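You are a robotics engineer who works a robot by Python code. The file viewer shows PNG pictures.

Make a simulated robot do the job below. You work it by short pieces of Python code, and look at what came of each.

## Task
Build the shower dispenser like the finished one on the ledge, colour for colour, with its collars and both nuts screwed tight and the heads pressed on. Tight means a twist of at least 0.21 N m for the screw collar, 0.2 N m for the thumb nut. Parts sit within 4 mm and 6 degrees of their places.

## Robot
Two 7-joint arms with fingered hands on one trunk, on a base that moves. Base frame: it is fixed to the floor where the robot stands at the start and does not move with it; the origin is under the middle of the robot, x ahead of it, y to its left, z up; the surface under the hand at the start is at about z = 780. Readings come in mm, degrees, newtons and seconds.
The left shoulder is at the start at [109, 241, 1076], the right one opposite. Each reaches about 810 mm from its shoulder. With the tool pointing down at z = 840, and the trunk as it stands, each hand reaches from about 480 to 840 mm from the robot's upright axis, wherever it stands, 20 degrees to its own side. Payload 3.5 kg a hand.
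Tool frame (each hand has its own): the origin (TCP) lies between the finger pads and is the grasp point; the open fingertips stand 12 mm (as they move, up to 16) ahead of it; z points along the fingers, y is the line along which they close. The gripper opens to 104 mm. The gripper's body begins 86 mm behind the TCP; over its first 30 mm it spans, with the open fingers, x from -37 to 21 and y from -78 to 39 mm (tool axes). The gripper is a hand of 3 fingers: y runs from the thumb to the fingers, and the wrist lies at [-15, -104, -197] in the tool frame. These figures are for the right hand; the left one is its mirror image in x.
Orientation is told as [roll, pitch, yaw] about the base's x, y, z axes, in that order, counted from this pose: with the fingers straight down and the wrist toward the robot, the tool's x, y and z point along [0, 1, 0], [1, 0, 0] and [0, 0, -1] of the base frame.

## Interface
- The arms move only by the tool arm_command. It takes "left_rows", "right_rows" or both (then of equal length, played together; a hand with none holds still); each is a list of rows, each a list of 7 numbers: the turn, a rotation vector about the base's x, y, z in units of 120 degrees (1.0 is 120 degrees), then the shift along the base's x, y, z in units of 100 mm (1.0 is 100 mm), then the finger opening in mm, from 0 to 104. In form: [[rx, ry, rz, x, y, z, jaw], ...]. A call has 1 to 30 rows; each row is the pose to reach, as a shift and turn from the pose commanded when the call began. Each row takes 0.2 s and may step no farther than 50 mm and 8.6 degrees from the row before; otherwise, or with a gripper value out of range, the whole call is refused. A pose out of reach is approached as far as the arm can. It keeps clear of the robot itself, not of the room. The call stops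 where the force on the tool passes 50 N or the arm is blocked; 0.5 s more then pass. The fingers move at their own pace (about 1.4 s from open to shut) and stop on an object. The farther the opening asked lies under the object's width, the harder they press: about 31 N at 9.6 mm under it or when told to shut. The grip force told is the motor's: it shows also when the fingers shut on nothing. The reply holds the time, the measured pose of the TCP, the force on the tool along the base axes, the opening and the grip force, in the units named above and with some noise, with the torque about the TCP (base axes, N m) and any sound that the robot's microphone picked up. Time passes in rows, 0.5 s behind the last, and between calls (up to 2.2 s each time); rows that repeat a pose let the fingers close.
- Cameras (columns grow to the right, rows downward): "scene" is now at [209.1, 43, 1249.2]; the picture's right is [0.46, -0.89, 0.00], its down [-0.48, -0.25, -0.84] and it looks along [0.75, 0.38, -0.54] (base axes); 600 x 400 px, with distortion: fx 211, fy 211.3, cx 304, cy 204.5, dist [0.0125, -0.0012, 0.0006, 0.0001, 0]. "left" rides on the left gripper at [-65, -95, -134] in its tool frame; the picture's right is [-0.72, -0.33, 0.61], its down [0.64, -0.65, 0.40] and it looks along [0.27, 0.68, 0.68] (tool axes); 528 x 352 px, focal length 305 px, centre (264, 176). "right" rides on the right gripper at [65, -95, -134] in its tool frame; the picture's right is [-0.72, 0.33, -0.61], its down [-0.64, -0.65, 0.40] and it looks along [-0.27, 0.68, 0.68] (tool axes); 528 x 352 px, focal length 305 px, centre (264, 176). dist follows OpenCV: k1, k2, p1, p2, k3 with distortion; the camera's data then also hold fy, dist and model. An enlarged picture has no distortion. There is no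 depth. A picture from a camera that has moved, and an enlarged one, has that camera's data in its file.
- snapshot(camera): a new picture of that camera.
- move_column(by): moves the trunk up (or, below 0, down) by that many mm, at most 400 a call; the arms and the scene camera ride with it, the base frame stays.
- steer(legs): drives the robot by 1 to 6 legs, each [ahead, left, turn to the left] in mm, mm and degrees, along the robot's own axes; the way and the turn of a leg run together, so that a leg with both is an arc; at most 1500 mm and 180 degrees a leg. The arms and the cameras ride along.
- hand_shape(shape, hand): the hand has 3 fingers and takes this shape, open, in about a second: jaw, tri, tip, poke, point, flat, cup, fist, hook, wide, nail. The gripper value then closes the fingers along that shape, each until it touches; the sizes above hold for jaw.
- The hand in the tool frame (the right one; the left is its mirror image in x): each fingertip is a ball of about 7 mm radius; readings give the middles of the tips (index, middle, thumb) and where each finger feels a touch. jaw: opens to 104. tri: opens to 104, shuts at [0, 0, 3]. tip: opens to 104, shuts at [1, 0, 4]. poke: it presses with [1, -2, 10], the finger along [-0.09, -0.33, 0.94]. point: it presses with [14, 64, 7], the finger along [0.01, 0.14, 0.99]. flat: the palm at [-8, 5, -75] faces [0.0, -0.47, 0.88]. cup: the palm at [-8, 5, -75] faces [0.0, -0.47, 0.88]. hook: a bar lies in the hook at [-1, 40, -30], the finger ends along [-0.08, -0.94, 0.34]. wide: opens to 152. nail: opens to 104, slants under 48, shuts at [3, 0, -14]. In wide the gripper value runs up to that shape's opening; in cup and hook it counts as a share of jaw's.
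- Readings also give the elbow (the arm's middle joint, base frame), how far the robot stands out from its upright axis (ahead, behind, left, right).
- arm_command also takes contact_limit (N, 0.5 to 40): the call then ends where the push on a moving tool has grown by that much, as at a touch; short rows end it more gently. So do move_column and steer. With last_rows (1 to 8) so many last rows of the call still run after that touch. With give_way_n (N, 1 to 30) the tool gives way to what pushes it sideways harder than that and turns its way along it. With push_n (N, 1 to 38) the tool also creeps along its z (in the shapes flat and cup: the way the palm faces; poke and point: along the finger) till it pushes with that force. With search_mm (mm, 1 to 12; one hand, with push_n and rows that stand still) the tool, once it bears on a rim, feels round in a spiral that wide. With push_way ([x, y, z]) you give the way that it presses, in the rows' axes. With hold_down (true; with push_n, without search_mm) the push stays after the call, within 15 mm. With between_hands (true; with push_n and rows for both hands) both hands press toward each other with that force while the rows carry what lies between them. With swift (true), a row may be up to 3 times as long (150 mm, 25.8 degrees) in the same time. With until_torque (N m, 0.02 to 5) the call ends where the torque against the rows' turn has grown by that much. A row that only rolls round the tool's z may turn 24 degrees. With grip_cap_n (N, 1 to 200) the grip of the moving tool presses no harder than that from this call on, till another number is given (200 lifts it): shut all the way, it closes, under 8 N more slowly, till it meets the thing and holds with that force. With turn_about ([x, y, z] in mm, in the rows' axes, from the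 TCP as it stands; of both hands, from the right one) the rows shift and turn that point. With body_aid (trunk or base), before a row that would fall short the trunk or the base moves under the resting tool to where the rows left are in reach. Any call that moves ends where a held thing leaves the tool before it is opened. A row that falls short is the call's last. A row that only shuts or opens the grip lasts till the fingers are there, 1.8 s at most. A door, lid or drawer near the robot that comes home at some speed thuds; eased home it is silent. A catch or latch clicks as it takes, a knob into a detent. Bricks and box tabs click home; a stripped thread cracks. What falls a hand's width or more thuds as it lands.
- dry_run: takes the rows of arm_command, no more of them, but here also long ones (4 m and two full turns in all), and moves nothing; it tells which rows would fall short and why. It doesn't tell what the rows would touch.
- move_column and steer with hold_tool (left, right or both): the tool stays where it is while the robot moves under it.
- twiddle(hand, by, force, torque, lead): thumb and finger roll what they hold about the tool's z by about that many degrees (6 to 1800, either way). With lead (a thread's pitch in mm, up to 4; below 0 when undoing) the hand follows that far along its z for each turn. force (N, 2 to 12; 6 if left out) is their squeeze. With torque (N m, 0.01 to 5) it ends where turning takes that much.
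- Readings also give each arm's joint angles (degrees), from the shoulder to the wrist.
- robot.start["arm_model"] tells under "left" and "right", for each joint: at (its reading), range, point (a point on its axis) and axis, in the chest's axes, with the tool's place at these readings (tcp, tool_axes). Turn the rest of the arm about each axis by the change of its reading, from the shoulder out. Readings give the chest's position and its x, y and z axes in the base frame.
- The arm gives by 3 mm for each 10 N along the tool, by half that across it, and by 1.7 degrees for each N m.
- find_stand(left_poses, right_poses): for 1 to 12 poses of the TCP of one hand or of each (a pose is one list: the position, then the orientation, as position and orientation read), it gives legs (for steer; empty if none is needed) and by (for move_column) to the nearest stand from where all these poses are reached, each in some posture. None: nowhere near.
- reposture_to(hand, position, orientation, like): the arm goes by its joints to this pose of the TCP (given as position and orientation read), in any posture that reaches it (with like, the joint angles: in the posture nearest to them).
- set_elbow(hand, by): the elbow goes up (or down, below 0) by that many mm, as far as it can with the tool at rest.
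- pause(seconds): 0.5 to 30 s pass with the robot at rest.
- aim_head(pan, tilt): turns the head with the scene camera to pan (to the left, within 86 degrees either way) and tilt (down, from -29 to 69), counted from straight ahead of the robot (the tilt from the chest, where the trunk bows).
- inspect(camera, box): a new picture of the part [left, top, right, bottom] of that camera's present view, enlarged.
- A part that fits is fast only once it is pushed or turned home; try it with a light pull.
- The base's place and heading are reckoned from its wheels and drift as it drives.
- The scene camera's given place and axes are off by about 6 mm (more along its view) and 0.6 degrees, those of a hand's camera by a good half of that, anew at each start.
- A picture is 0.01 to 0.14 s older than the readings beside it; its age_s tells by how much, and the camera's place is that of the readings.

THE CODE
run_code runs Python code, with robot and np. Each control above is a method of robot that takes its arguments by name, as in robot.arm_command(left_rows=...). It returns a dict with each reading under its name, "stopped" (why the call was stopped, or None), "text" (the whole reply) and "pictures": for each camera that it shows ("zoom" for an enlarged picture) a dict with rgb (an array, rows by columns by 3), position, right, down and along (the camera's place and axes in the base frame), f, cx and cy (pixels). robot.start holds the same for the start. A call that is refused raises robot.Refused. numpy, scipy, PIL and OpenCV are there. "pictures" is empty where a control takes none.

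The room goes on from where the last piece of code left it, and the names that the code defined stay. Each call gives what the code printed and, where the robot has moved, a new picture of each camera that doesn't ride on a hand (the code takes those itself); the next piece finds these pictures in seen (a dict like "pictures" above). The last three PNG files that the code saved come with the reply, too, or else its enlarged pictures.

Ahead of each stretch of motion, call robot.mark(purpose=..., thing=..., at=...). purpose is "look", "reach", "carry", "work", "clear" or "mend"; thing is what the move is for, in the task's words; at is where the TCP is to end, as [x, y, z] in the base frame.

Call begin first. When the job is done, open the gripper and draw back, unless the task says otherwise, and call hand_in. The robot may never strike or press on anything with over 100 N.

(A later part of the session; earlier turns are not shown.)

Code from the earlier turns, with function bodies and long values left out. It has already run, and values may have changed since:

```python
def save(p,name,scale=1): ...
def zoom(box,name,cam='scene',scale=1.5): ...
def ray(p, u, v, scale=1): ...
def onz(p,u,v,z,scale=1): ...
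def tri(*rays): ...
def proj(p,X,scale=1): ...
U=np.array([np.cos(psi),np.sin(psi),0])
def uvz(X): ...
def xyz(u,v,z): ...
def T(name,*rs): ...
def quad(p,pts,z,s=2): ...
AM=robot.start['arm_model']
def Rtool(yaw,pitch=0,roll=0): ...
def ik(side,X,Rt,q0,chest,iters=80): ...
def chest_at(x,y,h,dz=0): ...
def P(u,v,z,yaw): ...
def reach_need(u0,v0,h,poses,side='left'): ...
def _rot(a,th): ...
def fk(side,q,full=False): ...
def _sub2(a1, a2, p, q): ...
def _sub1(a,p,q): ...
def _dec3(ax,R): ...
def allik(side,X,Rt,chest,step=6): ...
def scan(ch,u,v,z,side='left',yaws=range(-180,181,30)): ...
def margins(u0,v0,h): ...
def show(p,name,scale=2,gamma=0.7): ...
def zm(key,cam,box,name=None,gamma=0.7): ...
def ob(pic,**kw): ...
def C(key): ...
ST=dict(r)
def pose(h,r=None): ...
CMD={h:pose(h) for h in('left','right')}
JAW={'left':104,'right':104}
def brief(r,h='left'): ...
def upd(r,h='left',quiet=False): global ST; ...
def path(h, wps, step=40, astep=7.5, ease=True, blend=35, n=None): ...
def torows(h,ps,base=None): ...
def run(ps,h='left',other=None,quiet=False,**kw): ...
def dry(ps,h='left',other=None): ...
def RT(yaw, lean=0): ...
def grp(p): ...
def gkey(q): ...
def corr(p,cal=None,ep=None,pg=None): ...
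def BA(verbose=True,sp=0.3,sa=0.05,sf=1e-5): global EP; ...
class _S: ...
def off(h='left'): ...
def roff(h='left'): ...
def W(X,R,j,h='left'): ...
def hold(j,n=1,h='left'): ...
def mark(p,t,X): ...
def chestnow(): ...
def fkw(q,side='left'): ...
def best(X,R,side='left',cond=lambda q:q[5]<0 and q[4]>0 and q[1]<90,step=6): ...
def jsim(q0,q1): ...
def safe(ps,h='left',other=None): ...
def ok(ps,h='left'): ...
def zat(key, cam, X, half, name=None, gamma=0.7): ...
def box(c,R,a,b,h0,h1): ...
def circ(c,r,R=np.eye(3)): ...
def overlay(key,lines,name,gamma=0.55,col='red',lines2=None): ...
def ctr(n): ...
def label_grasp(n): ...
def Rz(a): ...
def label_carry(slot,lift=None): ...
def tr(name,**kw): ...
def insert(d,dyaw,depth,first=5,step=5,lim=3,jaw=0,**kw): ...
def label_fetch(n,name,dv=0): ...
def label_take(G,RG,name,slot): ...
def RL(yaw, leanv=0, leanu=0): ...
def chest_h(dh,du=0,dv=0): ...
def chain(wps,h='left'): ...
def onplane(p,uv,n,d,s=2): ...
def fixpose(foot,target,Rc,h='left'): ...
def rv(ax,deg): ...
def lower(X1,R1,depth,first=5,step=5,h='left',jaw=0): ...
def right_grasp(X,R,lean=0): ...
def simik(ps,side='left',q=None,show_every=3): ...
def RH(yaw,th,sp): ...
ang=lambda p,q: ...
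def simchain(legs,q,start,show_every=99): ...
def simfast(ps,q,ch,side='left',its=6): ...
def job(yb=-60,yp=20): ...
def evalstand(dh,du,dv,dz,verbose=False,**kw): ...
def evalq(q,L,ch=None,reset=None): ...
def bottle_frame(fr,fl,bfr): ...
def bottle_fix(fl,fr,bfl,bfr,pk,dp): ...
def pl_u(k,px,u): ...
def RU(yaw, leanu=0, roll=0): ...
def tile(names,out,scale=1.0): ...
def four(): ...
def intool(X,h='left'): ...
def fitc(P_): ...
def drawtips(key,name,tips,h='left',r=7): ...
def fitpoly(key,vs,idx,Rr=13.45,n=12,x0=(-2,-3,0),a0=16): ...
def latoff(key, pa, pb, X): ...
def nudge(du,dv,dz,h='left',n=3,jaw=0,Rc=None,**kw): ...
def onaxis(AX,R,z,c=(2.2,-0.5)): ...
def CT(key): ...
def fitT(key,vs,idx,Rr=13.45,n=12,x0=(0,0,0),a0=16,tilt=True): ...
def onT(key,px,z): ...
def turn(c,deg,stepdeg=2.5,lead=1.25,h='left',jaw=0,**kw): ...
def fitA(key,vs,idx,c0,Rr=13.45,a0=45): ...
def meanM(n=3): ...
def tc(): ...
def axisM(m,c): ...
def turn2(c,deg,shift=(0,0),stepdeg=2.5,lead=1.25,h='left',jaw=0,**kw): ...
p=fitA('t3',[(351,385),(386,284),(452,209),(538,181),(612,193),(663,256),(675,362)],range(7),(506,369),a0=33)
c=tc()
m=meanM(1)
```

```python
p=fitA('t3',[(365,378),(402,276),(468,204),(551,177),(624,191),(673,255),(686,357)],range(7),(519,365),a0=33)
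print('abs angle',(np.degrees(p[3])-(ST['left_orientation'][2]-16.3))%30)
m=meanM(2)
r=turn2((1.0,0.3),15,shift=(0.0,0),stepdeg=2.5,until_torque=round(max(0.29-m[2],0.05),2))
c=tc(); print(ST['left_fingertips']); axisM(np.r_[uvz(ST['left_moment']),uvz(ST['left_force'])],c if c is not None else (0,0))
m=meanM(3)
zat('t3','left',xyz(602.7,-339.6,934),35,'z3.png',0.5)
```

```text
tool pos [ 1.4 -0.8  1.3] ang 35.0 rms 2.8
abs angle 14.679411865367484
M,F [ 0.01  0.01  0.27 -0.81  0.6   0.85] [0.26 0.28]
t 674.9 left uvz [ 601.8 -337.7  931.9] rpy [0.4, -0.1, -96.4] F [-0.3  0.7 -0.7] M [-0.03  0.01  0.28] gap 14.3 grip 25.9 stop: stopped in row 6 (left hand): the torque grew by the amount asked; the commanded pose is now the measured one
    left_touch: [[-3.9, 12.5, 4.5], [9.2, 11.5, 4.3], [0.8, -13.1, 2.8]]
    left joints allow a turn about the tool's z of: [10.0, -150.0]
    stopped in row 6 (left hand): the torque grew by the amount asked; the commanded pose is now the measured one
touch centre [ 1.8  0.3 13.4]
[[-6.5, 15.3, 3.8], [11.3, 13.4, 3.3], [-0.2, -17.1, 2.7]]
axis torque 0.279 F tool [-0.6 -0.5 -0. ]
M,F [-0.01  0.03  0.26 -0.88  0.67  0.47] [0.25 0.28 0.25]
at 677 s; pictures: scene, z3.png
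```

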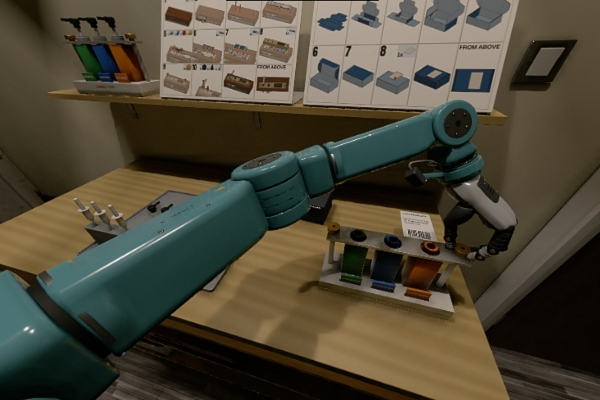

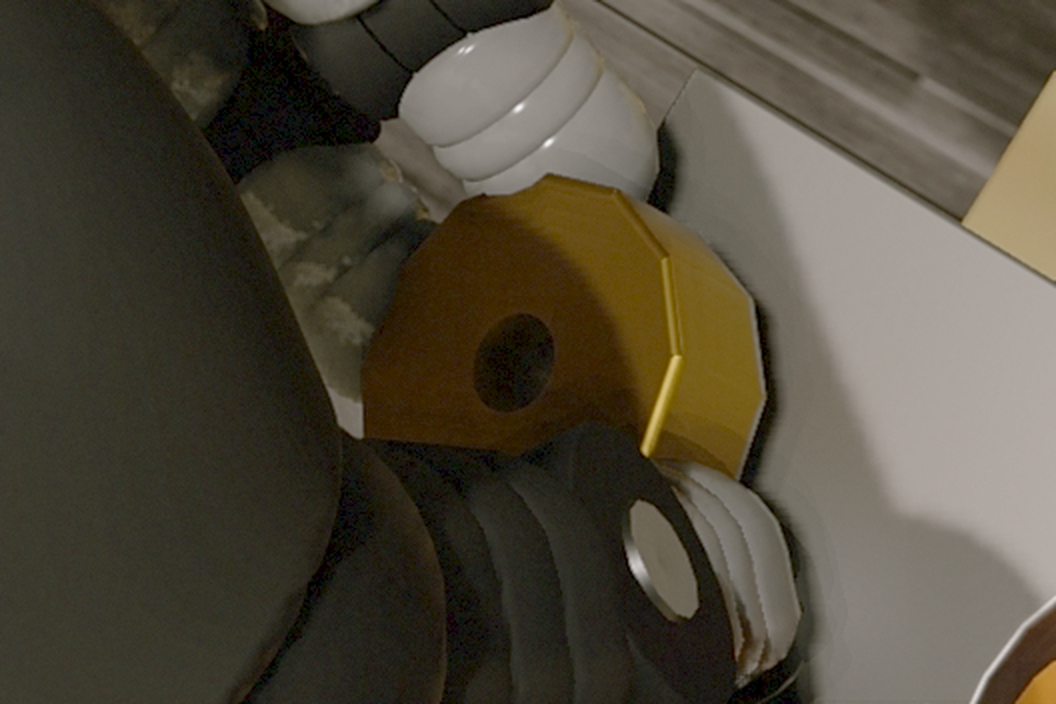

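```python
Xc,Rcm=CMD['left']
for yaw in (-70,-45,-20,0):
  for v_,vt in ((413,-288),(521,-152)):
    R_=RT(yaw)
    w=[(Xc+[0,0,30],Rcm),(xyz(570,0,985),RT(-70)),(xyz(525,v_,975),R_),(xyz(525,v_,934),R_),(xyz(525,v_,1020),R_),(xyz(570,50,1090),RT(-45)),(xyz(601,vt,1090),RT(-45)),(xyz(601,vt,950),RT(-45))]
    print(yaw,v_,end=' '); chain(w)
print(AM['left']['range'], ST['left_joint angles'])
```

```text
-70 413 every row is in reach
-70 521 left hand would fall short: row 3, 4, 5, 6 (row 3: joint 6 at its end (1 is at the shoulder); short by 54.0 mm and 0.0 degrees; another posture of the arm reaches the last pose; with body_aid the robot looks for a place from which the rows are in reach)
-45 413 every row is in reach
-45 521 left hand would fall short: row 3, 4, 5 (row 3: joint 6 at its end (1 is at the shoulder); short by 9.0 mm and 0.0 degrees; another posture of the arm reaches the last pose; with body_aid the robot looks for a place from which the rows are in reach)
-20 413 every row is in reach
-20 521 every row is in reach
0 413 every row is in reach
0 521 every row is in reach
[[-66.0, 170.0], [-23.0, 147.0], [-147.0, 147.0], [2.0, 144.0], [-164.0, 164.0], [-115.0, 115.0], [-172.0, 172.0]] [102.5, 0.8, -70.6, 50.8, 103.9, -79.0, -49.9]
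at 679 s; pictures: scene
```

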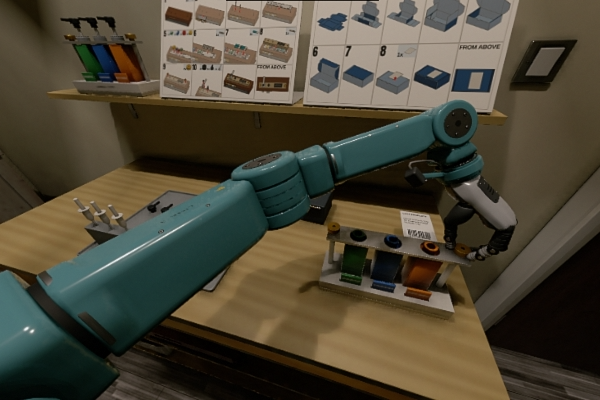

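```python
Xc,Rcm=CMD['left']
mark('clear','thumb nut',Xc+[0,0,30])
r=run(safe([(Xc,Rcm,36)]),quiet=True)
RPU=RT(-20)
mark('reach','pump',xyz(525.4,413.2,934))
ps=path('left',[(Xc+[0,0,34],Rcm,36),(xyz(575,0,985),RT(-65),40),(xyz(526,405,985),RPU,50),(xyz(525.4,413.2,970),RPU,50)],step=42,blend=25)
print(len(ps)); simik(ps,show_every=4)
r=run(safe(ps))
upd(robot.hand_shape(shape='tip',hand='left')); JAW['left']=104
print(ST['left_joint angles'])
zat('t3','left',xyz(525.4,413.2,925),45,'z3.png',0.6)
zat('t','scene',xyz(525.4,440,900),80,'z1.png',0.6)
zat('t2','right',xyz(525.4,413.2,900),40,'z2.png',0.6)
```

```text
21
0 [104.   0. -70.  49. 105. -80. -50.] elbow [ 502.  -21. 1081.] wrist [ 655. -246. 1146.] err 0
4 [103.  34. -69.  94. 101. -75. -18.] elbow [ 509.  156. 1075.] wrist [ 608.  -87. 1171.] err 0
8 [101.  66. -64. 117. 101. -74.  -3.] elbow [ 423.  300. 1077.] wrist [ 554.   75. 1181.] err 0
12 [ 99.  96. -63. 120. 108. -72.  -9.] elbow [ 285.  373. 1087.] wrist [ 503.  225. 1182.] err 0
16 [100. 114. -66. 107. 112. -74. -22.] elbow [ 193.  380. 1092.] wrist [ 458.  367. 1182.] err 0
20 [101. 117. -71.  90. 111. -74. -32.] elbow [ 177.  379. 1091.] wrist [ 432.  463. 1167.] err 0
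t 685.8 left uvz [525.5 412.1 969.5] rpy [-0.1, 0.0, -4.5] F [ 0.2  0.  -0.7] M [-0.02 -0.02  0.01] gap 47.9 grip 0.0 stop: None
    left joints allow a turn about the tool's z of: [60.0, -230.0]
t 686.7 left uvz [525.4 412.  969.5] rpy [-0.2, -0.1, -3.9] F [-0.4 -0.3  0. ] M [-0.02 -0.01  0.01] gap 103.8 grip 0.0 stop: None
[100.7, 117.0, -71.1, 89.8, 111.5, -74.2, -32.6]
at 688 s; pictures: scene, z3.png, z1.png, z2.png
```

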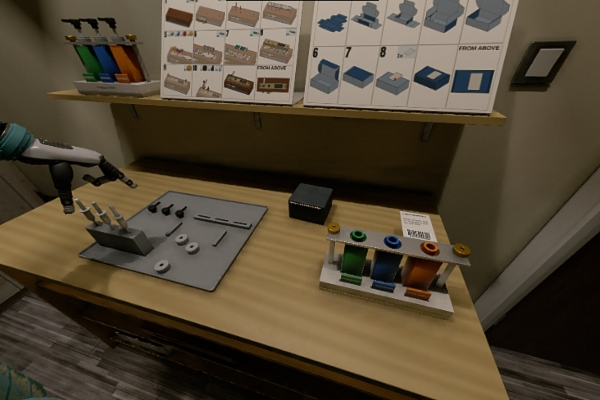

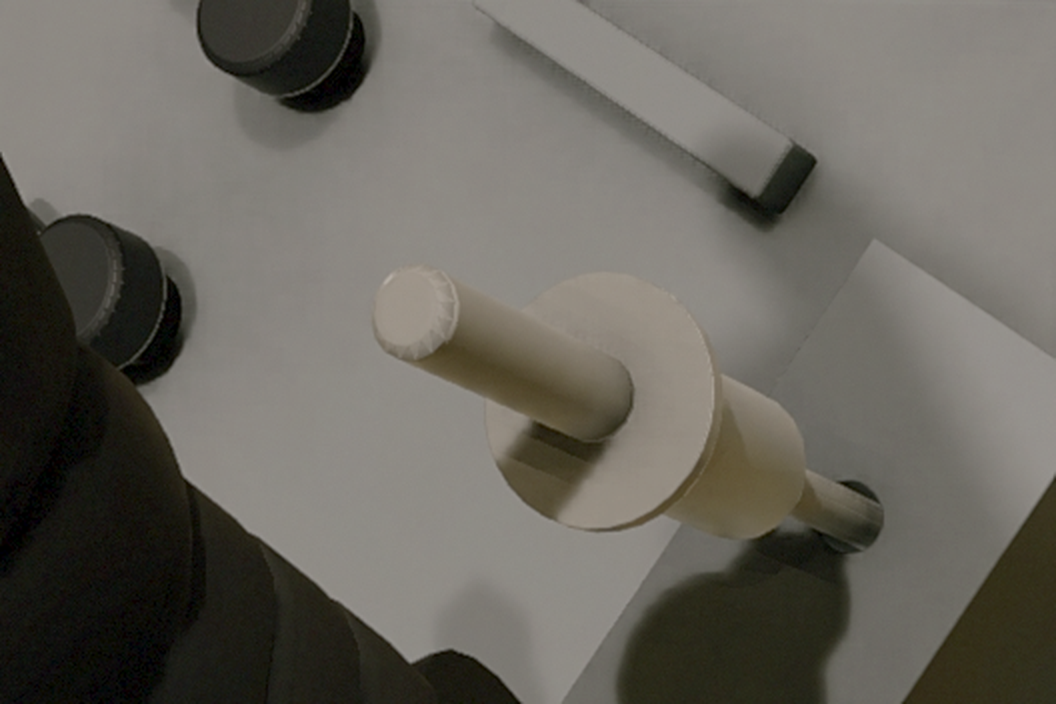

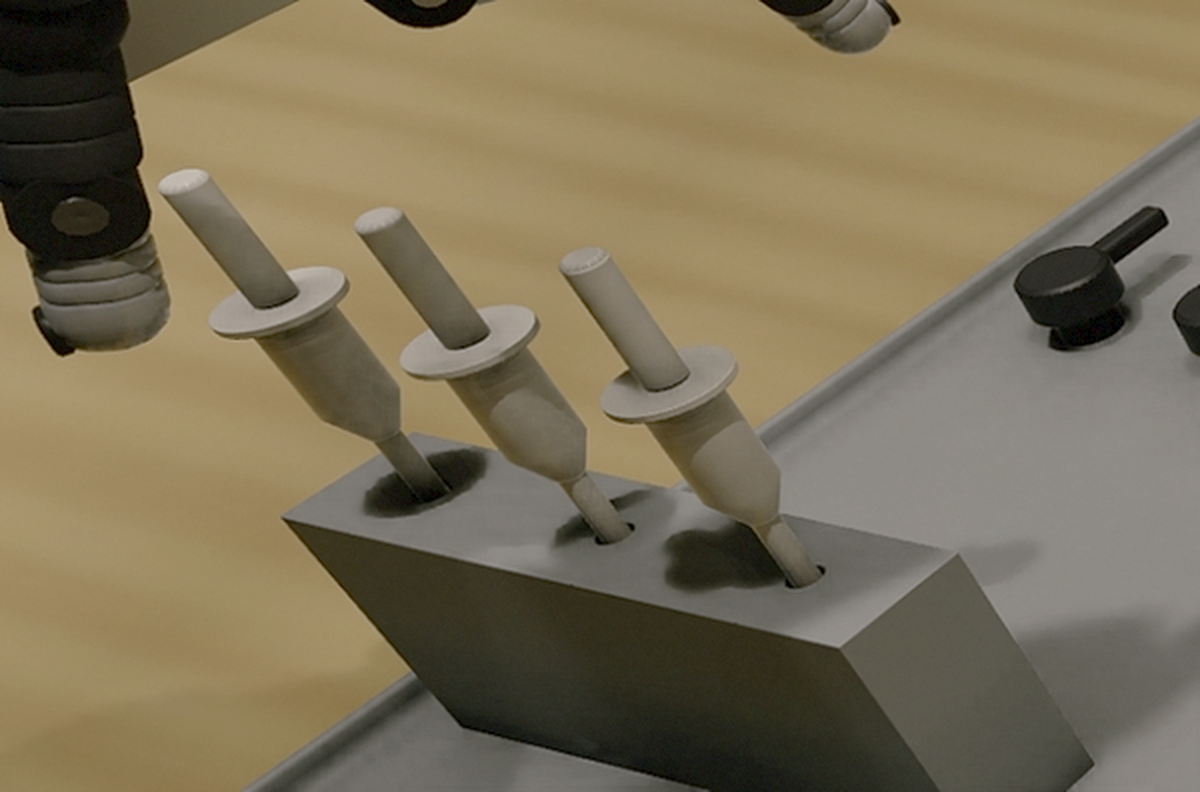

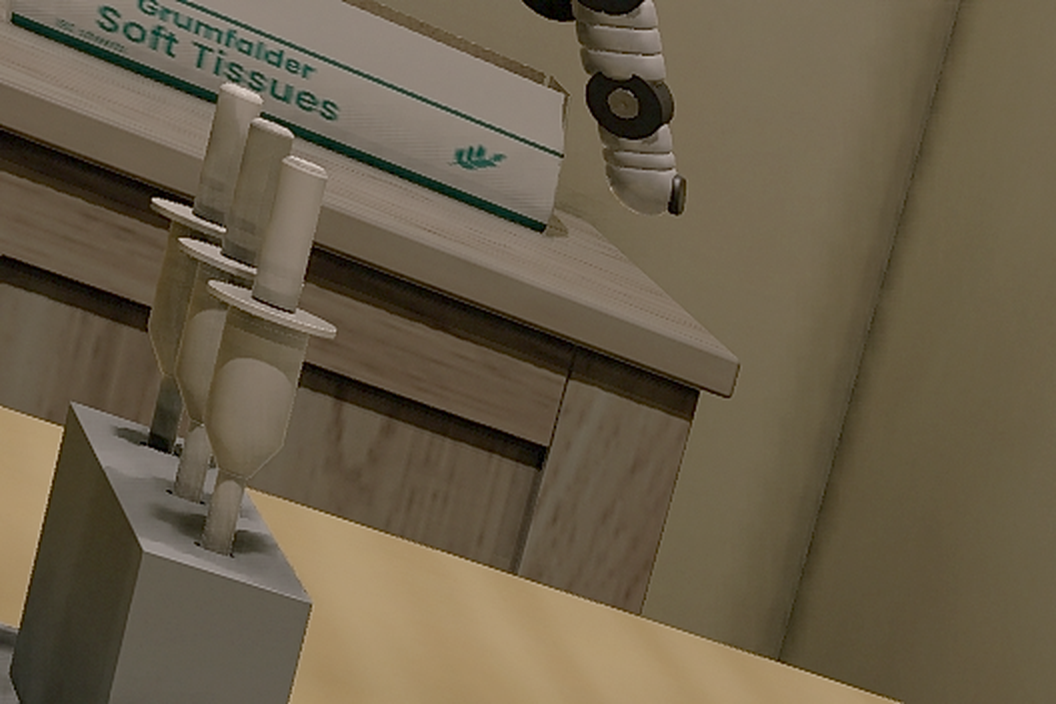

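```python
st=tr('stem top',t3=(411,312),t=(584,260)); fl=tr('flange',t3=(599,400),t=(668,381)); tr('stem3',t3=(411,312),t=(584,260),t2=(305,162))
c=onT('t3',(411,312),pose('left')[0][2]-941.0); c2=onT('t3',(599,400),pose('left')[0][2]-909.0); print(c,c2)
Rm=pose('left')[1]
d=Rm@np.array([c[0]-0.0,c[1]+0.8,0]); Xc=CMD['left'][0]; P1=Xc+d; P1[2]=Xc[2]-(pose('left')[0][2]-933.5)
ps=[(P1+[0,0,z],RPU,j) for z,j in[(33,70),(27,42),(19,30),(11,26),(4,26),(0,26)]]
r=run(safe(ps))
print(ST['left_fingertips'])
zat('t3','left',xyz(525.4,413.2,930),35,'z3.png',0.6)
zat('t','scene',xyz(525.4,413,930),35,'z1.png',0.6)
```

```text
stem top [526.48 414.74 940.35] [0.5, 0.5]
flange [526.12 414.57 909.18] [0.3, 0.3]
stem3 [525.01 413.97 941.68] [1.0, 1.1, 1.2]
[ 0.69 -2.92 28.5 ] [ 0.88 -2.76 60.5 ]
t 692.0 left uvz [523.3 415.3 934.4] rpy [-0.2, -0.1, -3.9] F [0.3 0.1 1.1] M [-0.01 -0.02  0.05] gap 30.1 grip 1.9 stop: None
    left joints allow a turn about the tool's z of: [60.0, -130.0]
[[-0.1, 18.5, 3.6], [9.1, -4.0, -47.2], [0.2, -26.3, 2.9]]
at 693 s; pictures: scene, z3.png, z1.png
```

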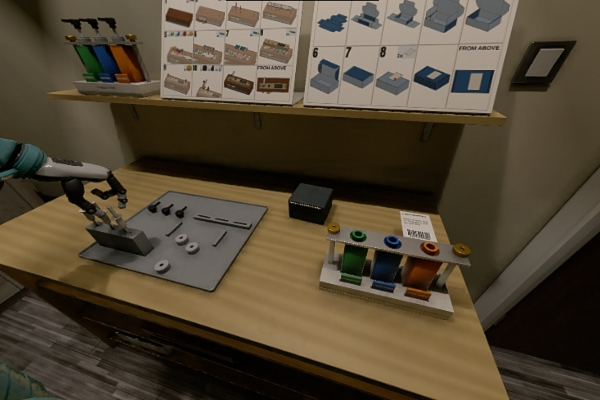

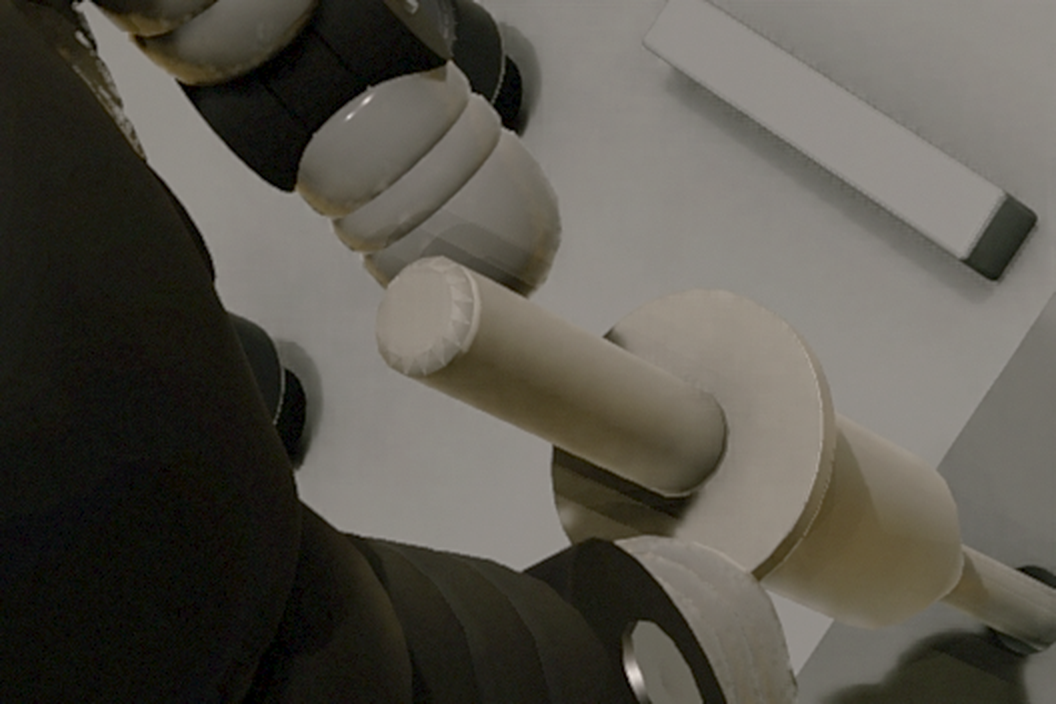

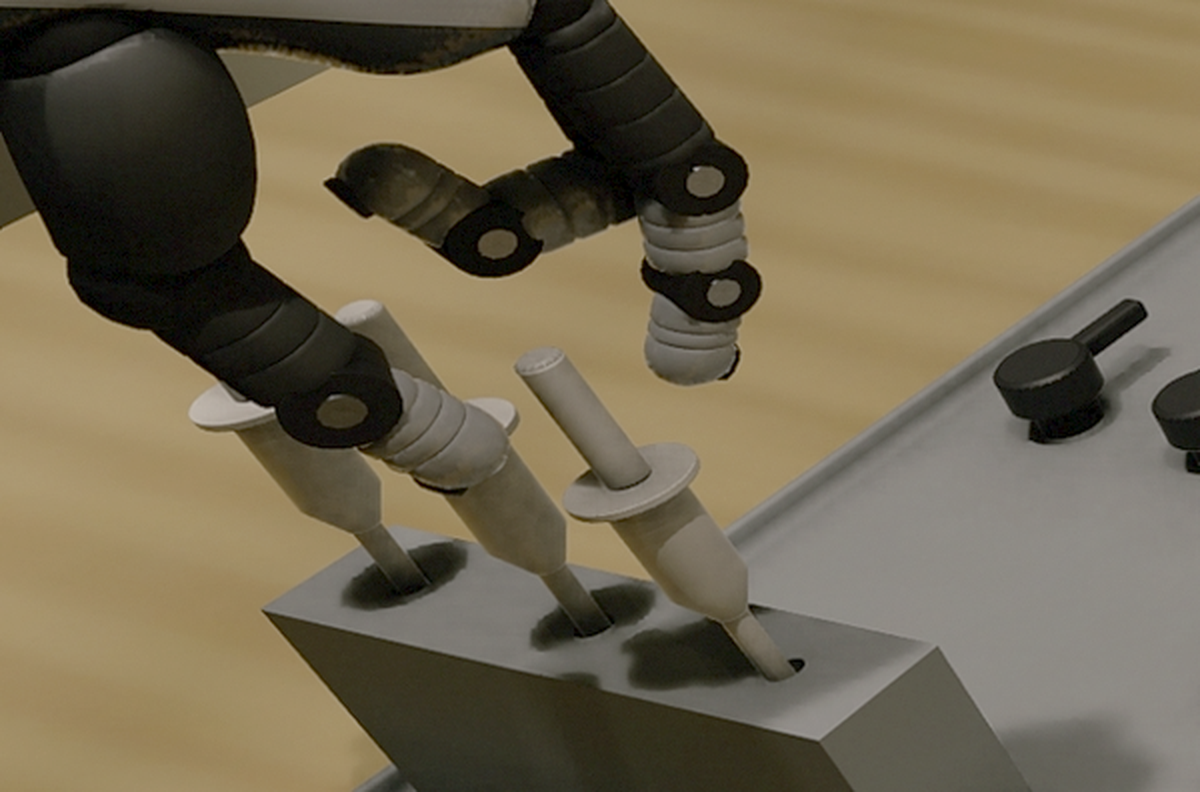

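```python
st=tr('stem top',t3=(421,317),t=(540,360)); fl=tr('flange',t3=(688,440),t=(631,479))
print(onT('t3',(421,317),pose('left')[0][2]-940.5),onT('t3',(688,440),pose('left')[0][2]-909.0))
```

```text
stem top [522.37 413.78 942.61] [1.2, 1.2]
flange [523.05 413.45 911.22] [1.0, 1.0]
[-0.85 -0.54 -6.1 ] [-1.17 -0.34 25.4 ]
at 693 s; pictures: none, as the robot has not moved
```

```python
r=run(hold(14,2)+hold(0,1),grip_cap_n=9)
print(ST['left_fingertips'])
Xc=CMD['left'][0]
mark('carry','pump',xyz(601,-288,955))
ps=[(Xc+[0,0,z]+min(z/40,1)*1.2*U,RPU,0) for z in (3,10,22,37,53,68,80,88,91)]
r=run(safe(ps),contact_limit=None) if False else run(safe(ps))
print(ST['left_fingertips'])
zat('t','scene',xyz(525.4,413,950),110,'z1.png',0.6)
zat('t2','right',xyz(525.4,413.2,950),60,'z2.png',0.6)
zat('t3','left',xyz(525.4,413.2,970),90,'z3.png',0.6)
```

```text
t 696.8 left uvz [523.4 415.4 934.6] rpy [-0.2, -0.1, -4.0] F [0.6 0.  0.1] M [ 0.02  0.   -0.02] gap 3.5 grip 9.2 stop: None
    left_mean force: [0.01, 0.11, 0.16]
    left_touch: [[-0.7, 3.2, 4.0], -, [0.8, -3.5, 3.3]]
    right_mean force: [0.03, -0.06, 0.16]
    left joints allow a turn about the tool's z of: [60.0, -130.0]
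[[-1.2, 7.9, 4.3], [9.4, -3.5, -51.9], [0.5, -7.8, 3.2]]
t 699.2 left uvz [ 524.6  415.2 1027.9] rpy [-0.2, -0.1, -3.9] F [ 0.2 -0.4 -0.6] M [0.   0.   0.03] gap 2.2 grip 3.8 stop: None
    left_touch: [[1.4, 4.2, 3.7], -, [0.0, -2.9, 3.1]]
    left joints allow a turn about the tool's z of: [40.0, -210.0]
[[-1.3, 8.8, 5.9], [9.0, -2.7, -56.3], [-1.7, -8.6, 3.3]]
at 700 s; pictures: scene, z1.png, z2.png, z3.png
```

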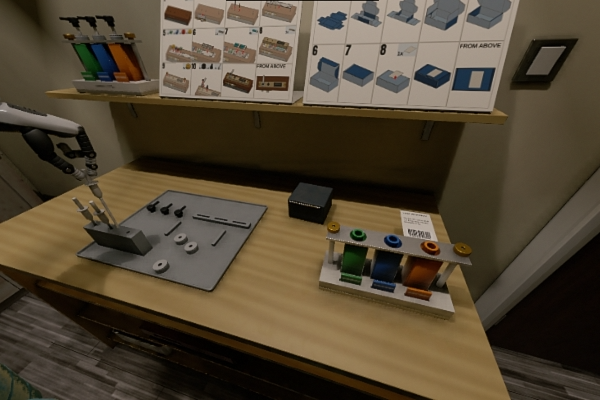

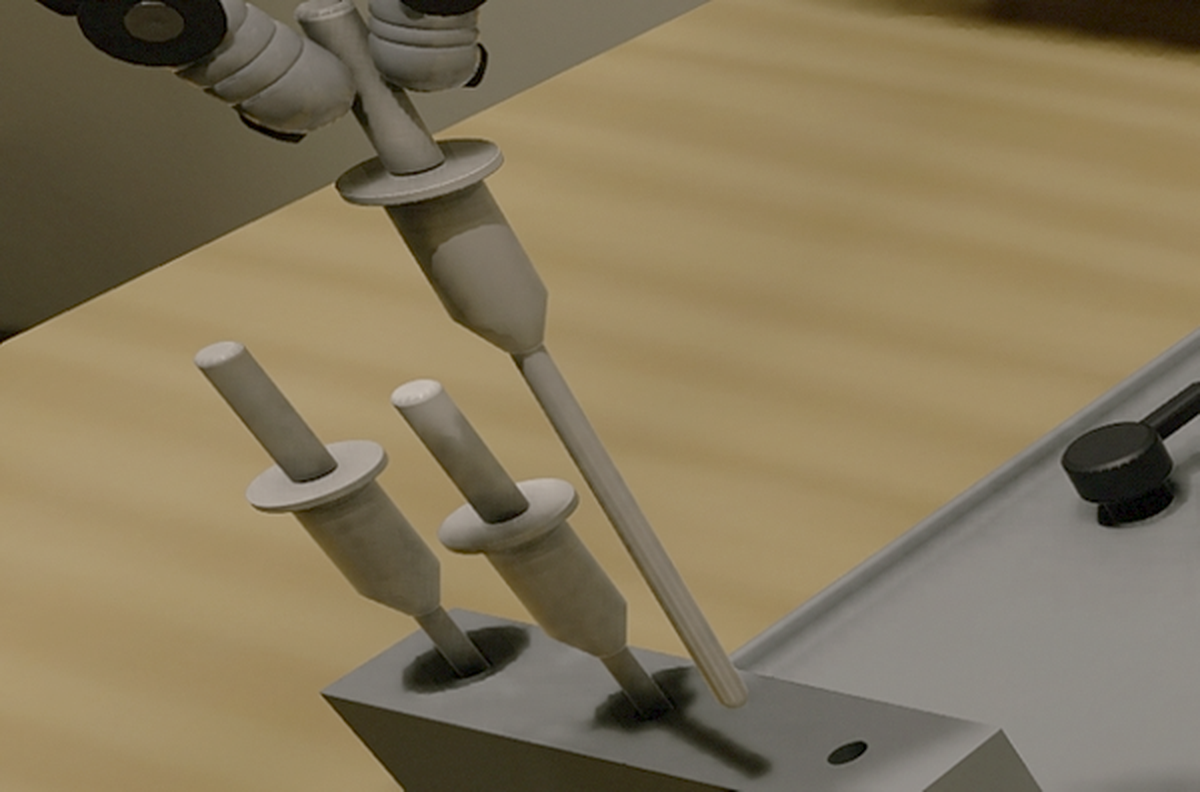

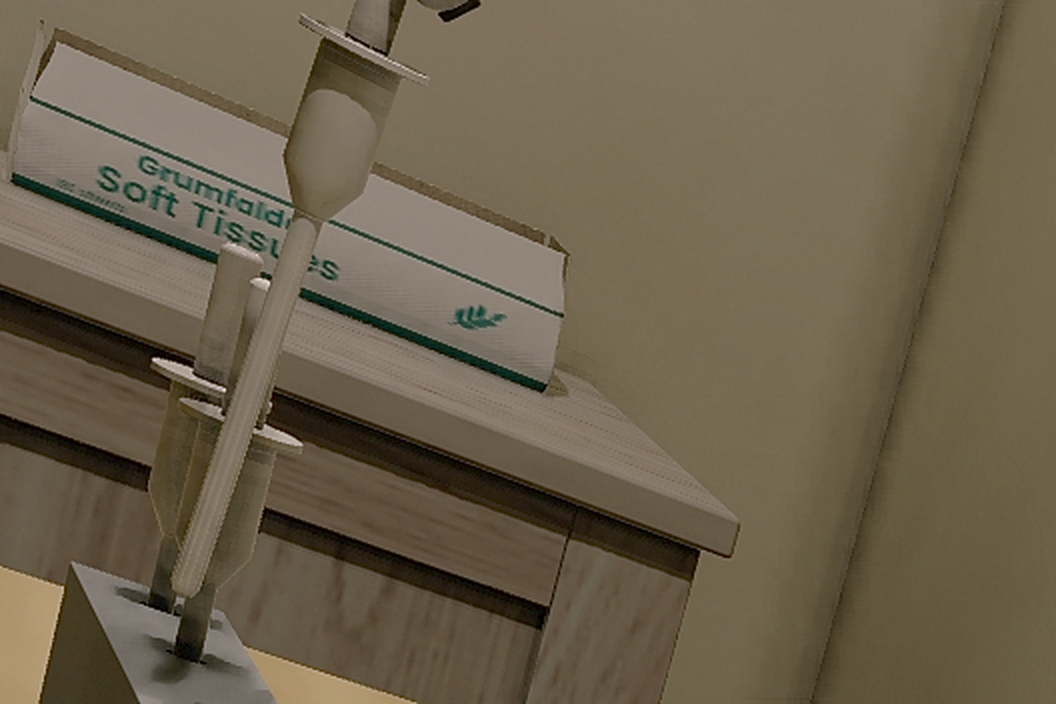

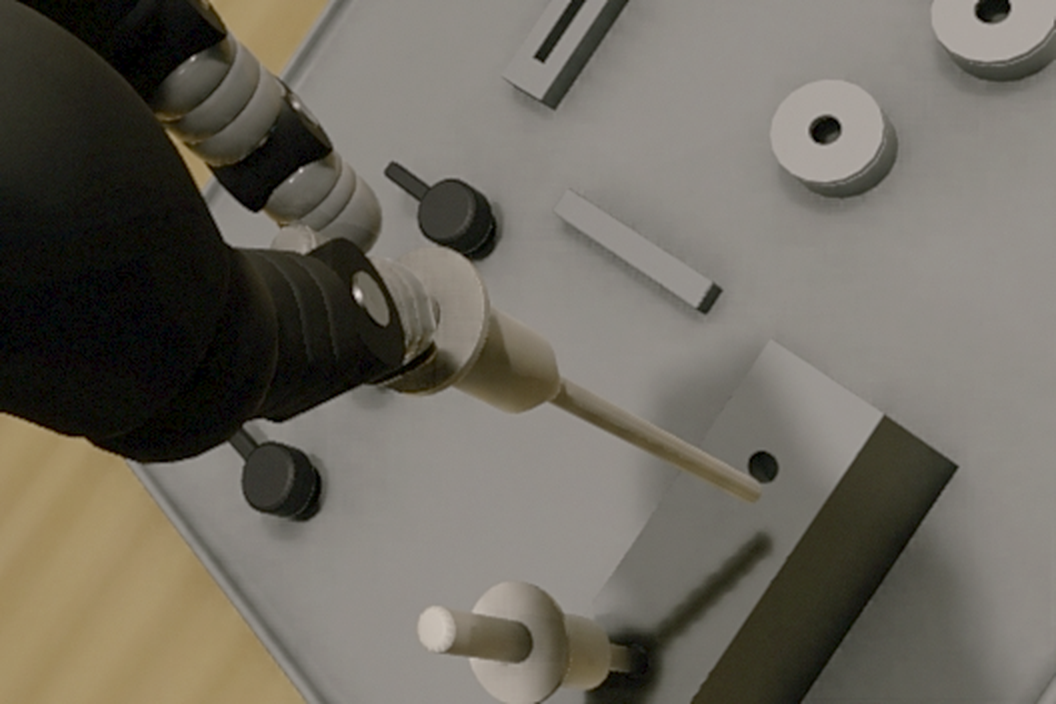

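```python
tp=tr('tip',t=(735,700),t3=(757,494)); tp2=tr('tip',t=(735,700),t2=(184,590)); fl=tr('flange',t=(419,171),t2=(364,48))
print(onT('t3',(757,494),147.0))
upd(robot.pause(seconds=0.5)); print(ST['left_fingertips'])
zat('t','scene',xyz(525.4,413,950),110,'z1.png',0.6)
zat('t3','left',xyz(525.4,413.2,970),90,'z3.png',0.6)
```

```text
tip [515.48 416.85 877.55] [0.3, 0.3]
tip [515.14 416.81 877.22] [0.7, 0.7]
flange [ 523.33  414.08 1001.33] [0.5, 0.5]
[ -1.25 -13.36 147.  ]
t 703.0 left uvz [ 524.8  415.1 1027.8] rpy [-0.2, -0.1, -3.9] F [ 0.8 -0.1 -0.3] M [0.   0.   0.02] gap 0.1 grip 3.9 stop: None
    left_mean force: [0.05, 0.09, 0.27]
    left_touch: [[1.3, 3.0, 4.0], -, [1.4, -4.7, 3.8]]
    right_mean force: [-0.43, 0.32, 0.3]
[[-2.3, 7.5, 4.2], [9.1, -2.9, -55.6], [-0.7, -8.7, 4.3]]
at 704 s; pictures: scene, z1.png, z3.png
```

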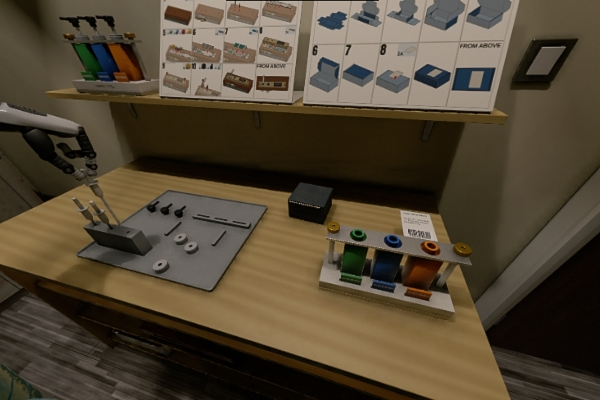

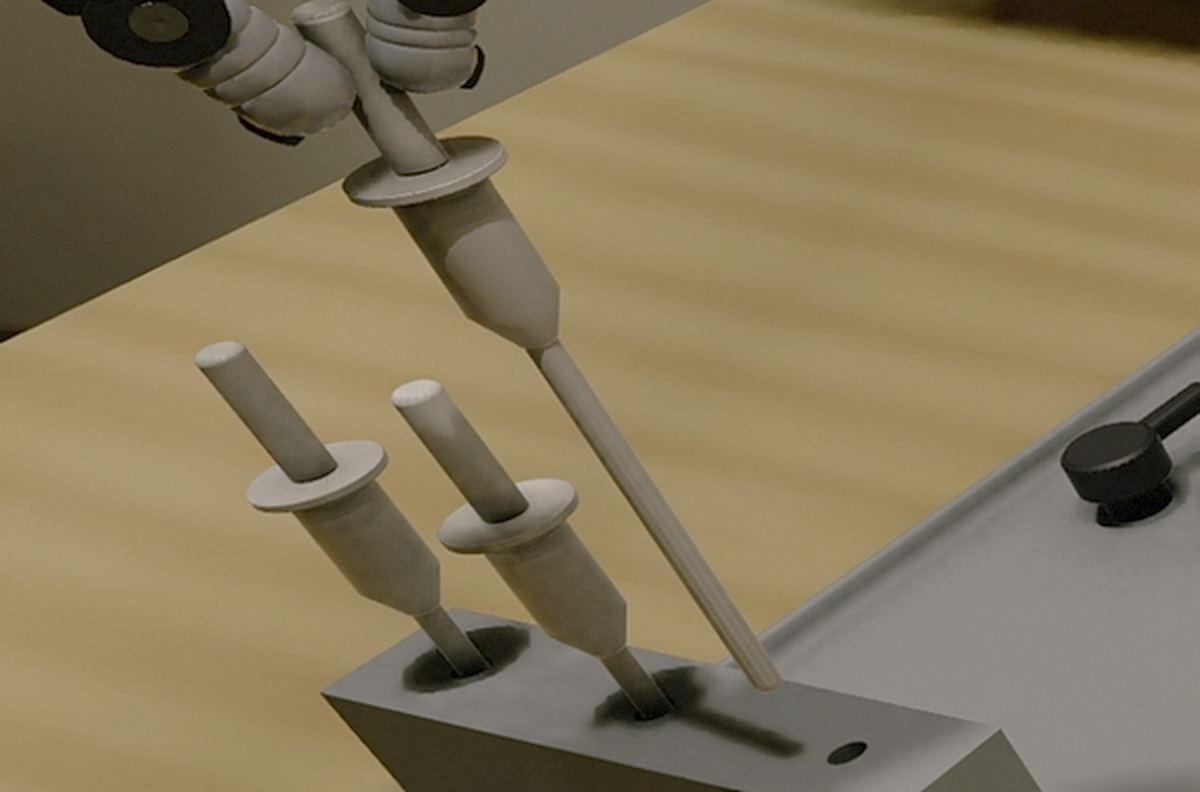

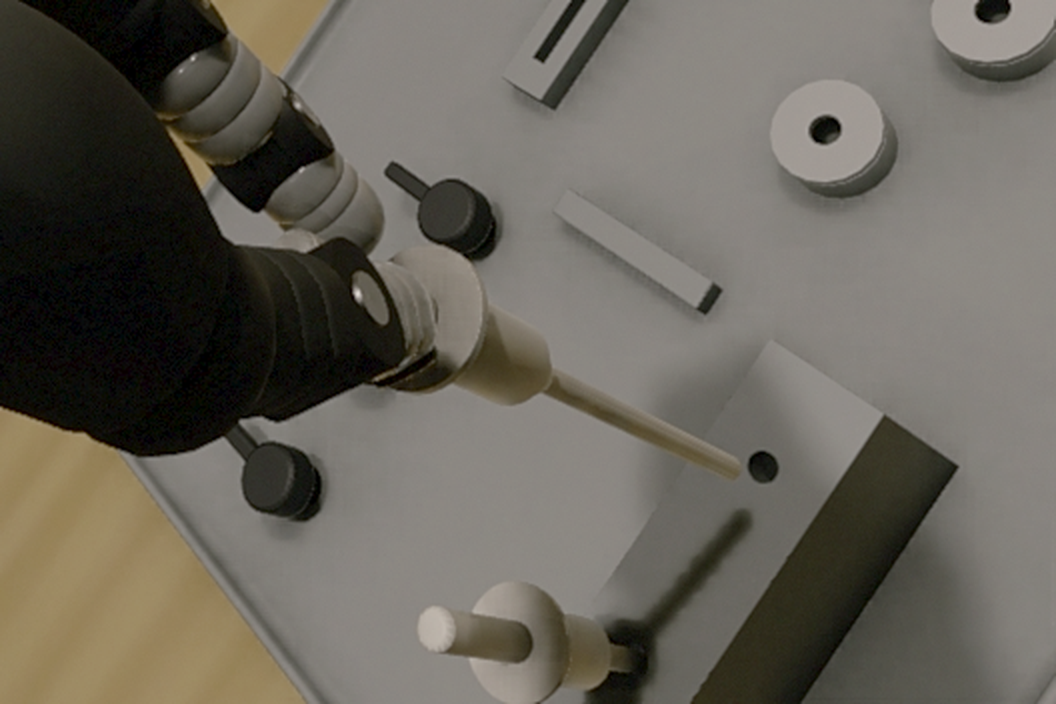

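```python
tp=tr('tip',t=(767,683),t3=(736,471)); ho=tr('hole',t=(847,753),t3=(763,467))
d=ho-tp; d[2]=0; print(uvz(d)); assert np.linalg.norm(d)<8
Xc=CMD['left'][0]
mark('mend','pump',Xc+d-[0,0,93])
ps=[(Xc+d*s+[0,0,-z],RPU,0) for s,z in[(0.6,6),(1,14),(1,21),(1,27),(1,33),(1,37)]]
r=run(ps,grip_cap_n=1.5)
print(ST['left_fingertips'])
zat('t','scene',xyz(525.4,413,930),110,'z1.png',0.6)
```

```text
tip [521.72 415.83 876.96] [0.1, 0.1]
hole [525.57 413.42 853.9 ] [0.3, 0.3]
[ 3.85 -2.41  0.  ]
t 705.7 left uvz [529.  413.1 994.6] rpy [-0.2, -0.1, -3.9] F [ 0.   0.1 -0.7] M [-0.01 -0.01  0.01] gap 0.0 grip 1.4 stop: stopped in row 6 (left hand): the held thing left the tool; the commanded pose is now the measured one
    left joints allow a turn about the tool's z of: [50.0, -220.0]
    heard: thud, thud
    stopped in row 6 (left hand): the held thing left the tool; the commanded pose is now the measured one
[[-1.5, 5.9, 4.4], [8.8, -4.3, -50.9], [0.1, -7.1, 1.8]]
at 706 s; pictures: scene, z1.png
```

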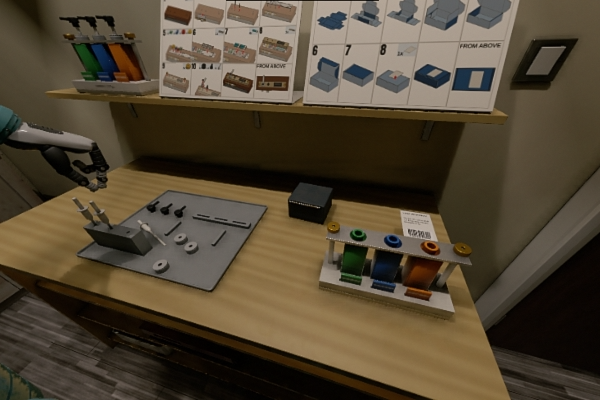

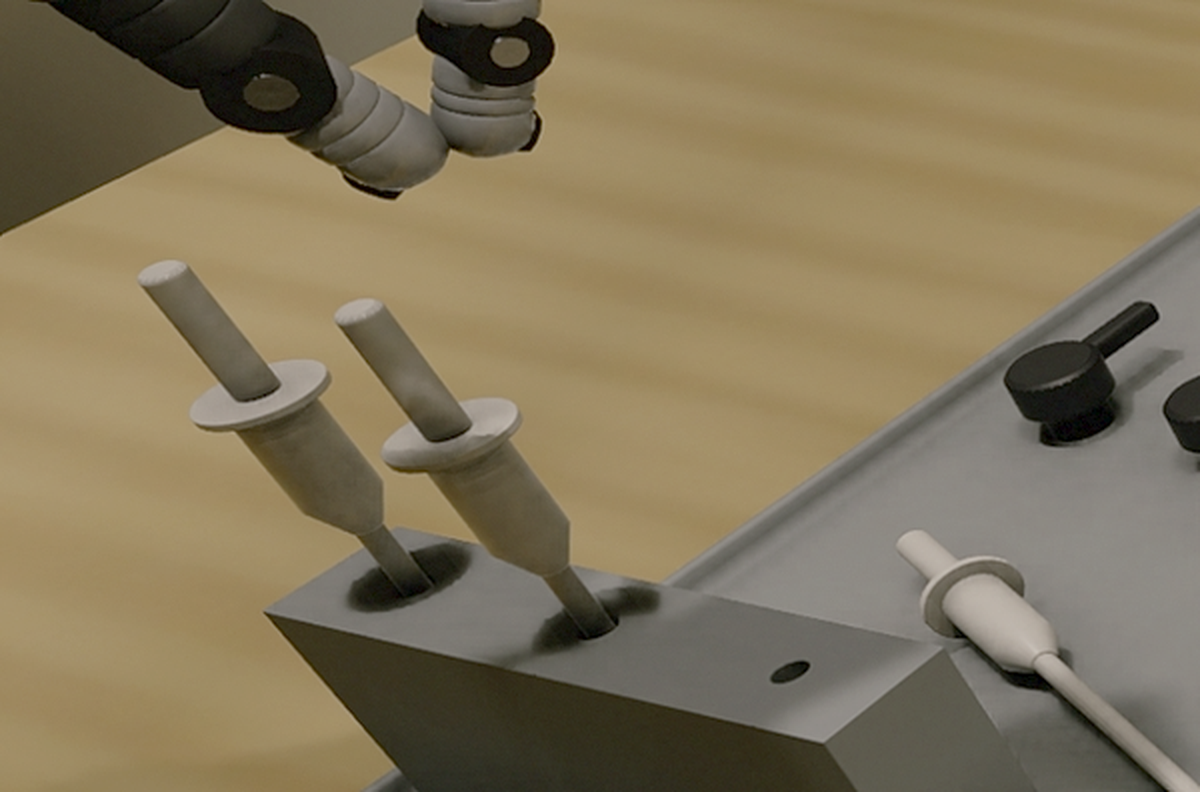

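```python
zat('t','scene',xyz(580,420,790),110,'z1.png',0.6)
zat('t3','left',xyz(580,420,790),120,'z3.png',0.6)
zat('t2','right',xyz(580,420,790),60,'z2.png',0.6)
```

```text
at 709 s; pictures: z1.png, z3.png, z2.png
```

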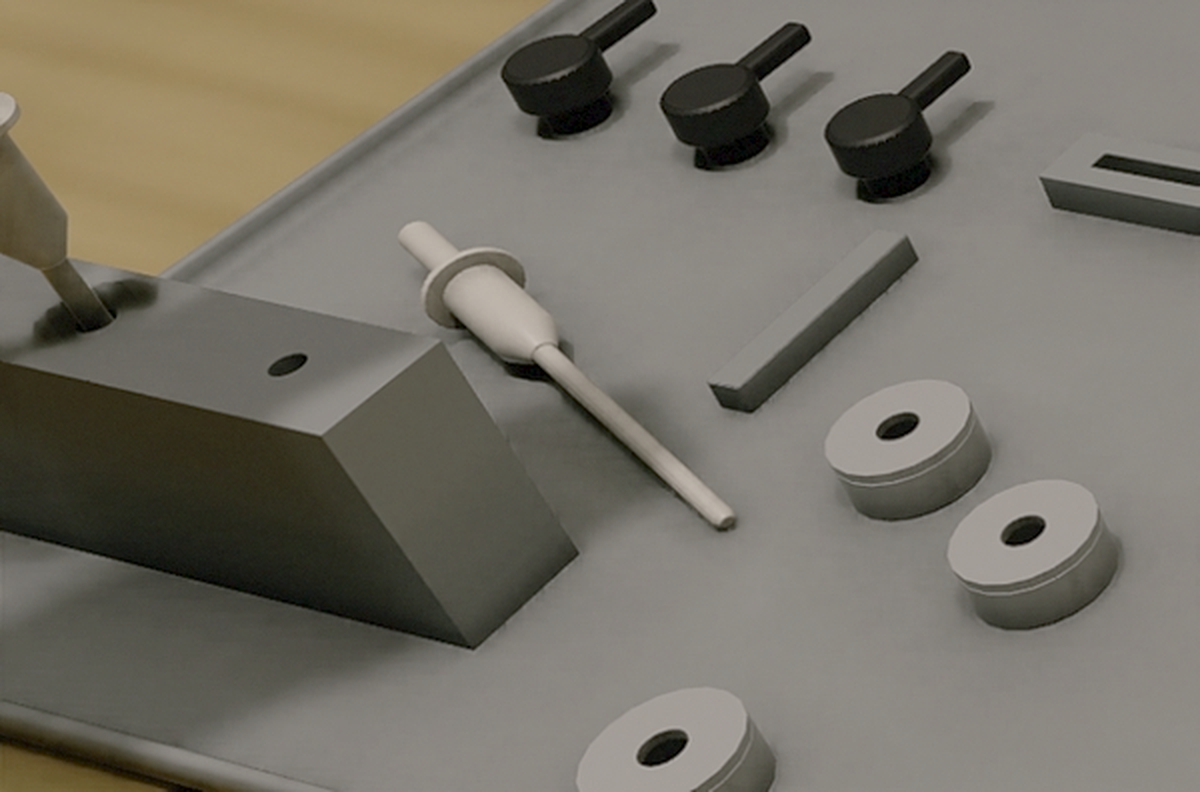

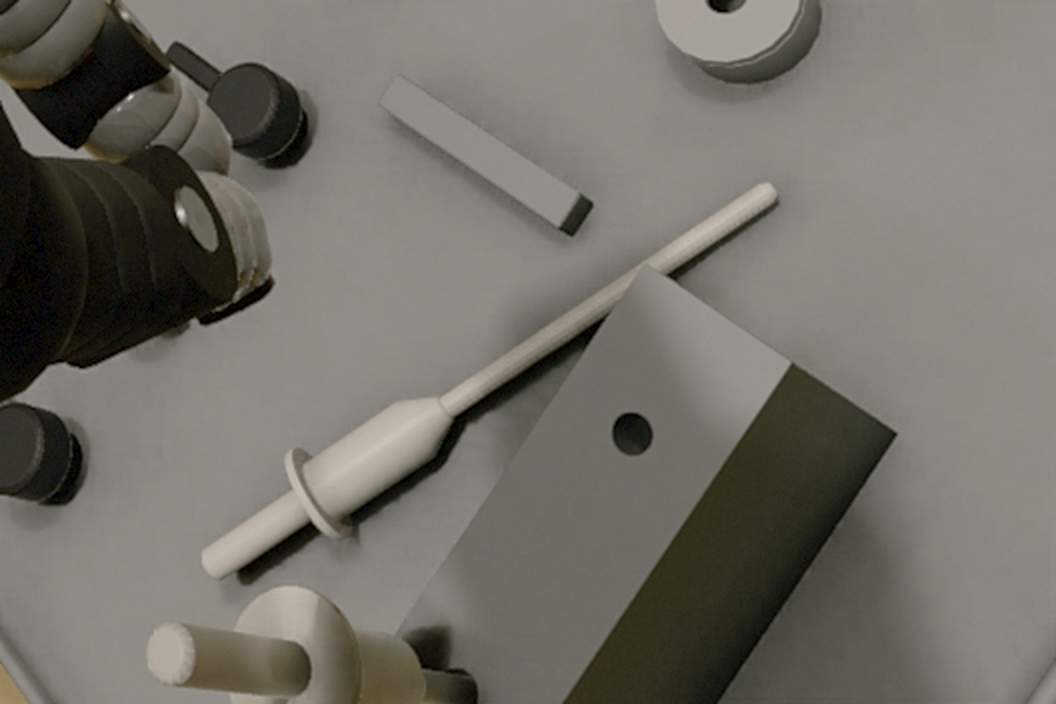

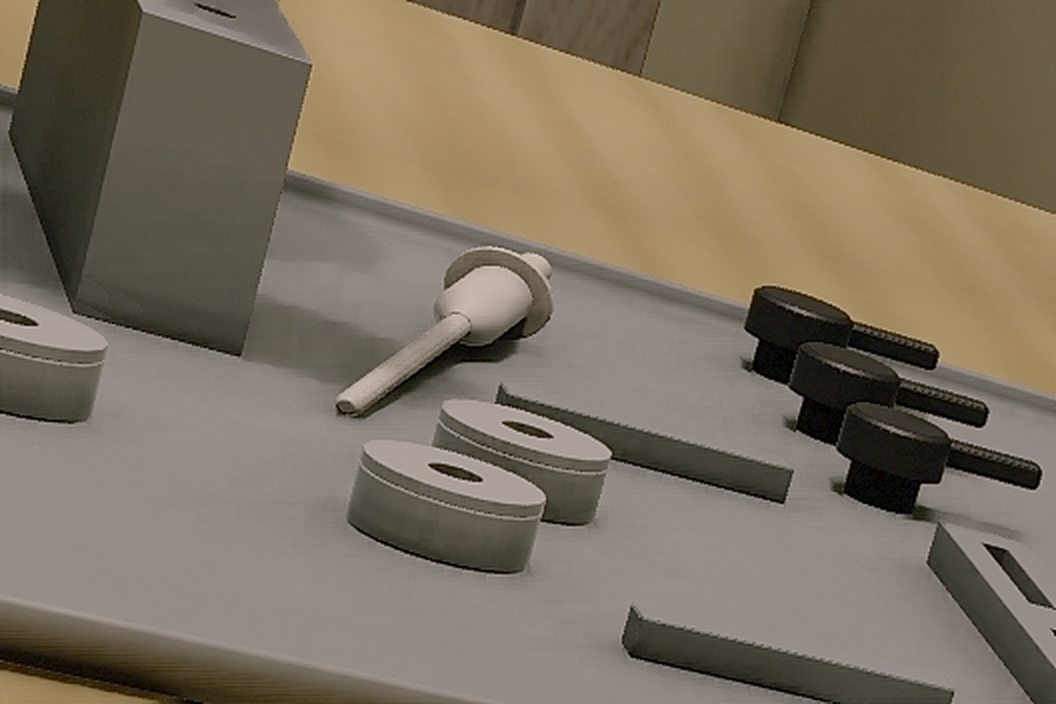

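```python
FS_=tr('stem end',t=(408,232),t3=(210,563)); FF_=tr('flange',t=(474,284),t3=(319,493)); FT_=tr('tip',t=(727,521),t3=(769,193))
a=uvz(FT_)-uvz(FS_); print(a,np.linalg.norm(a),np.degrees(np.arctan2(-a[0],a[1])))
print('stand',uvz(onz(C('t'),441,342,854,2)),uvz(onz(C('t'),323,436,854,2)))
upd(robot.hand_shape(shape='tri',hand='left')); JAW['left']=104; print(ST['left_fingertips'])
mark('reach','pump',xyz(524.8,466.8,934))
CMD['left']=(CMD['left'][0],RPU)
ps=[(xyz(528,420,993),RPU,70),(xyz(526.5,438,988),RPU,40),(xyz(525.3,456,982),RPU,20),(xyz(524.8,465,977),RPU,9),(xyz(524.8,466.8,975),RPU,9),(xyz(524.8,466.8,975),RPU,9)]
r=run(safe(ps),grip_cap_n=12); upd(robot.pause(seconds=0.8),quiet=True); print(ST['left_fingertips'],ST['left_finger_gap'])
zat('t3','left',xyz(524.8,466.8,945),50,'z3.png',0.6)
zat('t','scene',xyz(524.8,466.8,950),50,'z1.png',0.6)
```

```text
stem end [609.18 505.21 800.54] [0.6, 0.6]
flange [599.32 475.54 796.86] [0.3, 0.3]
tip [557.39 360.36 785.95] [0.2, 0.2]
[ -51.79 -144.85  -14.59] 154.5219443942095 160.32568110989988
stand [539.89 386.96 854.  ] [510.7  386.55 854.  ]
t 712.0 left uvz [529.  413.  994.7] rpy [-0.2, -0.1, -3.9] F [ 0.2  1.1 -0.4] M [0.02 0.02 0.  ] gap 96.2 grip 0.1 stop: None
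[[-8.1, 57.0, 4.6], [9.1, 55.9, 4.4], [0.3, -58.4, 2.2]]
t 713.8 left uvz [524.8 466.  974.2] rpy [-0.2, -0.1, -4.0] F [ 0.2 -0.4  0.5] M [ 0.01 -0.01  0.01] gap 12.4 grip 0.1 stop: None
    left joints allow a turn about the tool's z of: [40.0, -200.0]
[[-8.0, 11.6, 4.8], [8.9, 12.2, 3.9], [0.2, -12.0, 3.1]] 10.1
at 715 s; pictures: scene, z3.png, z1.png
```

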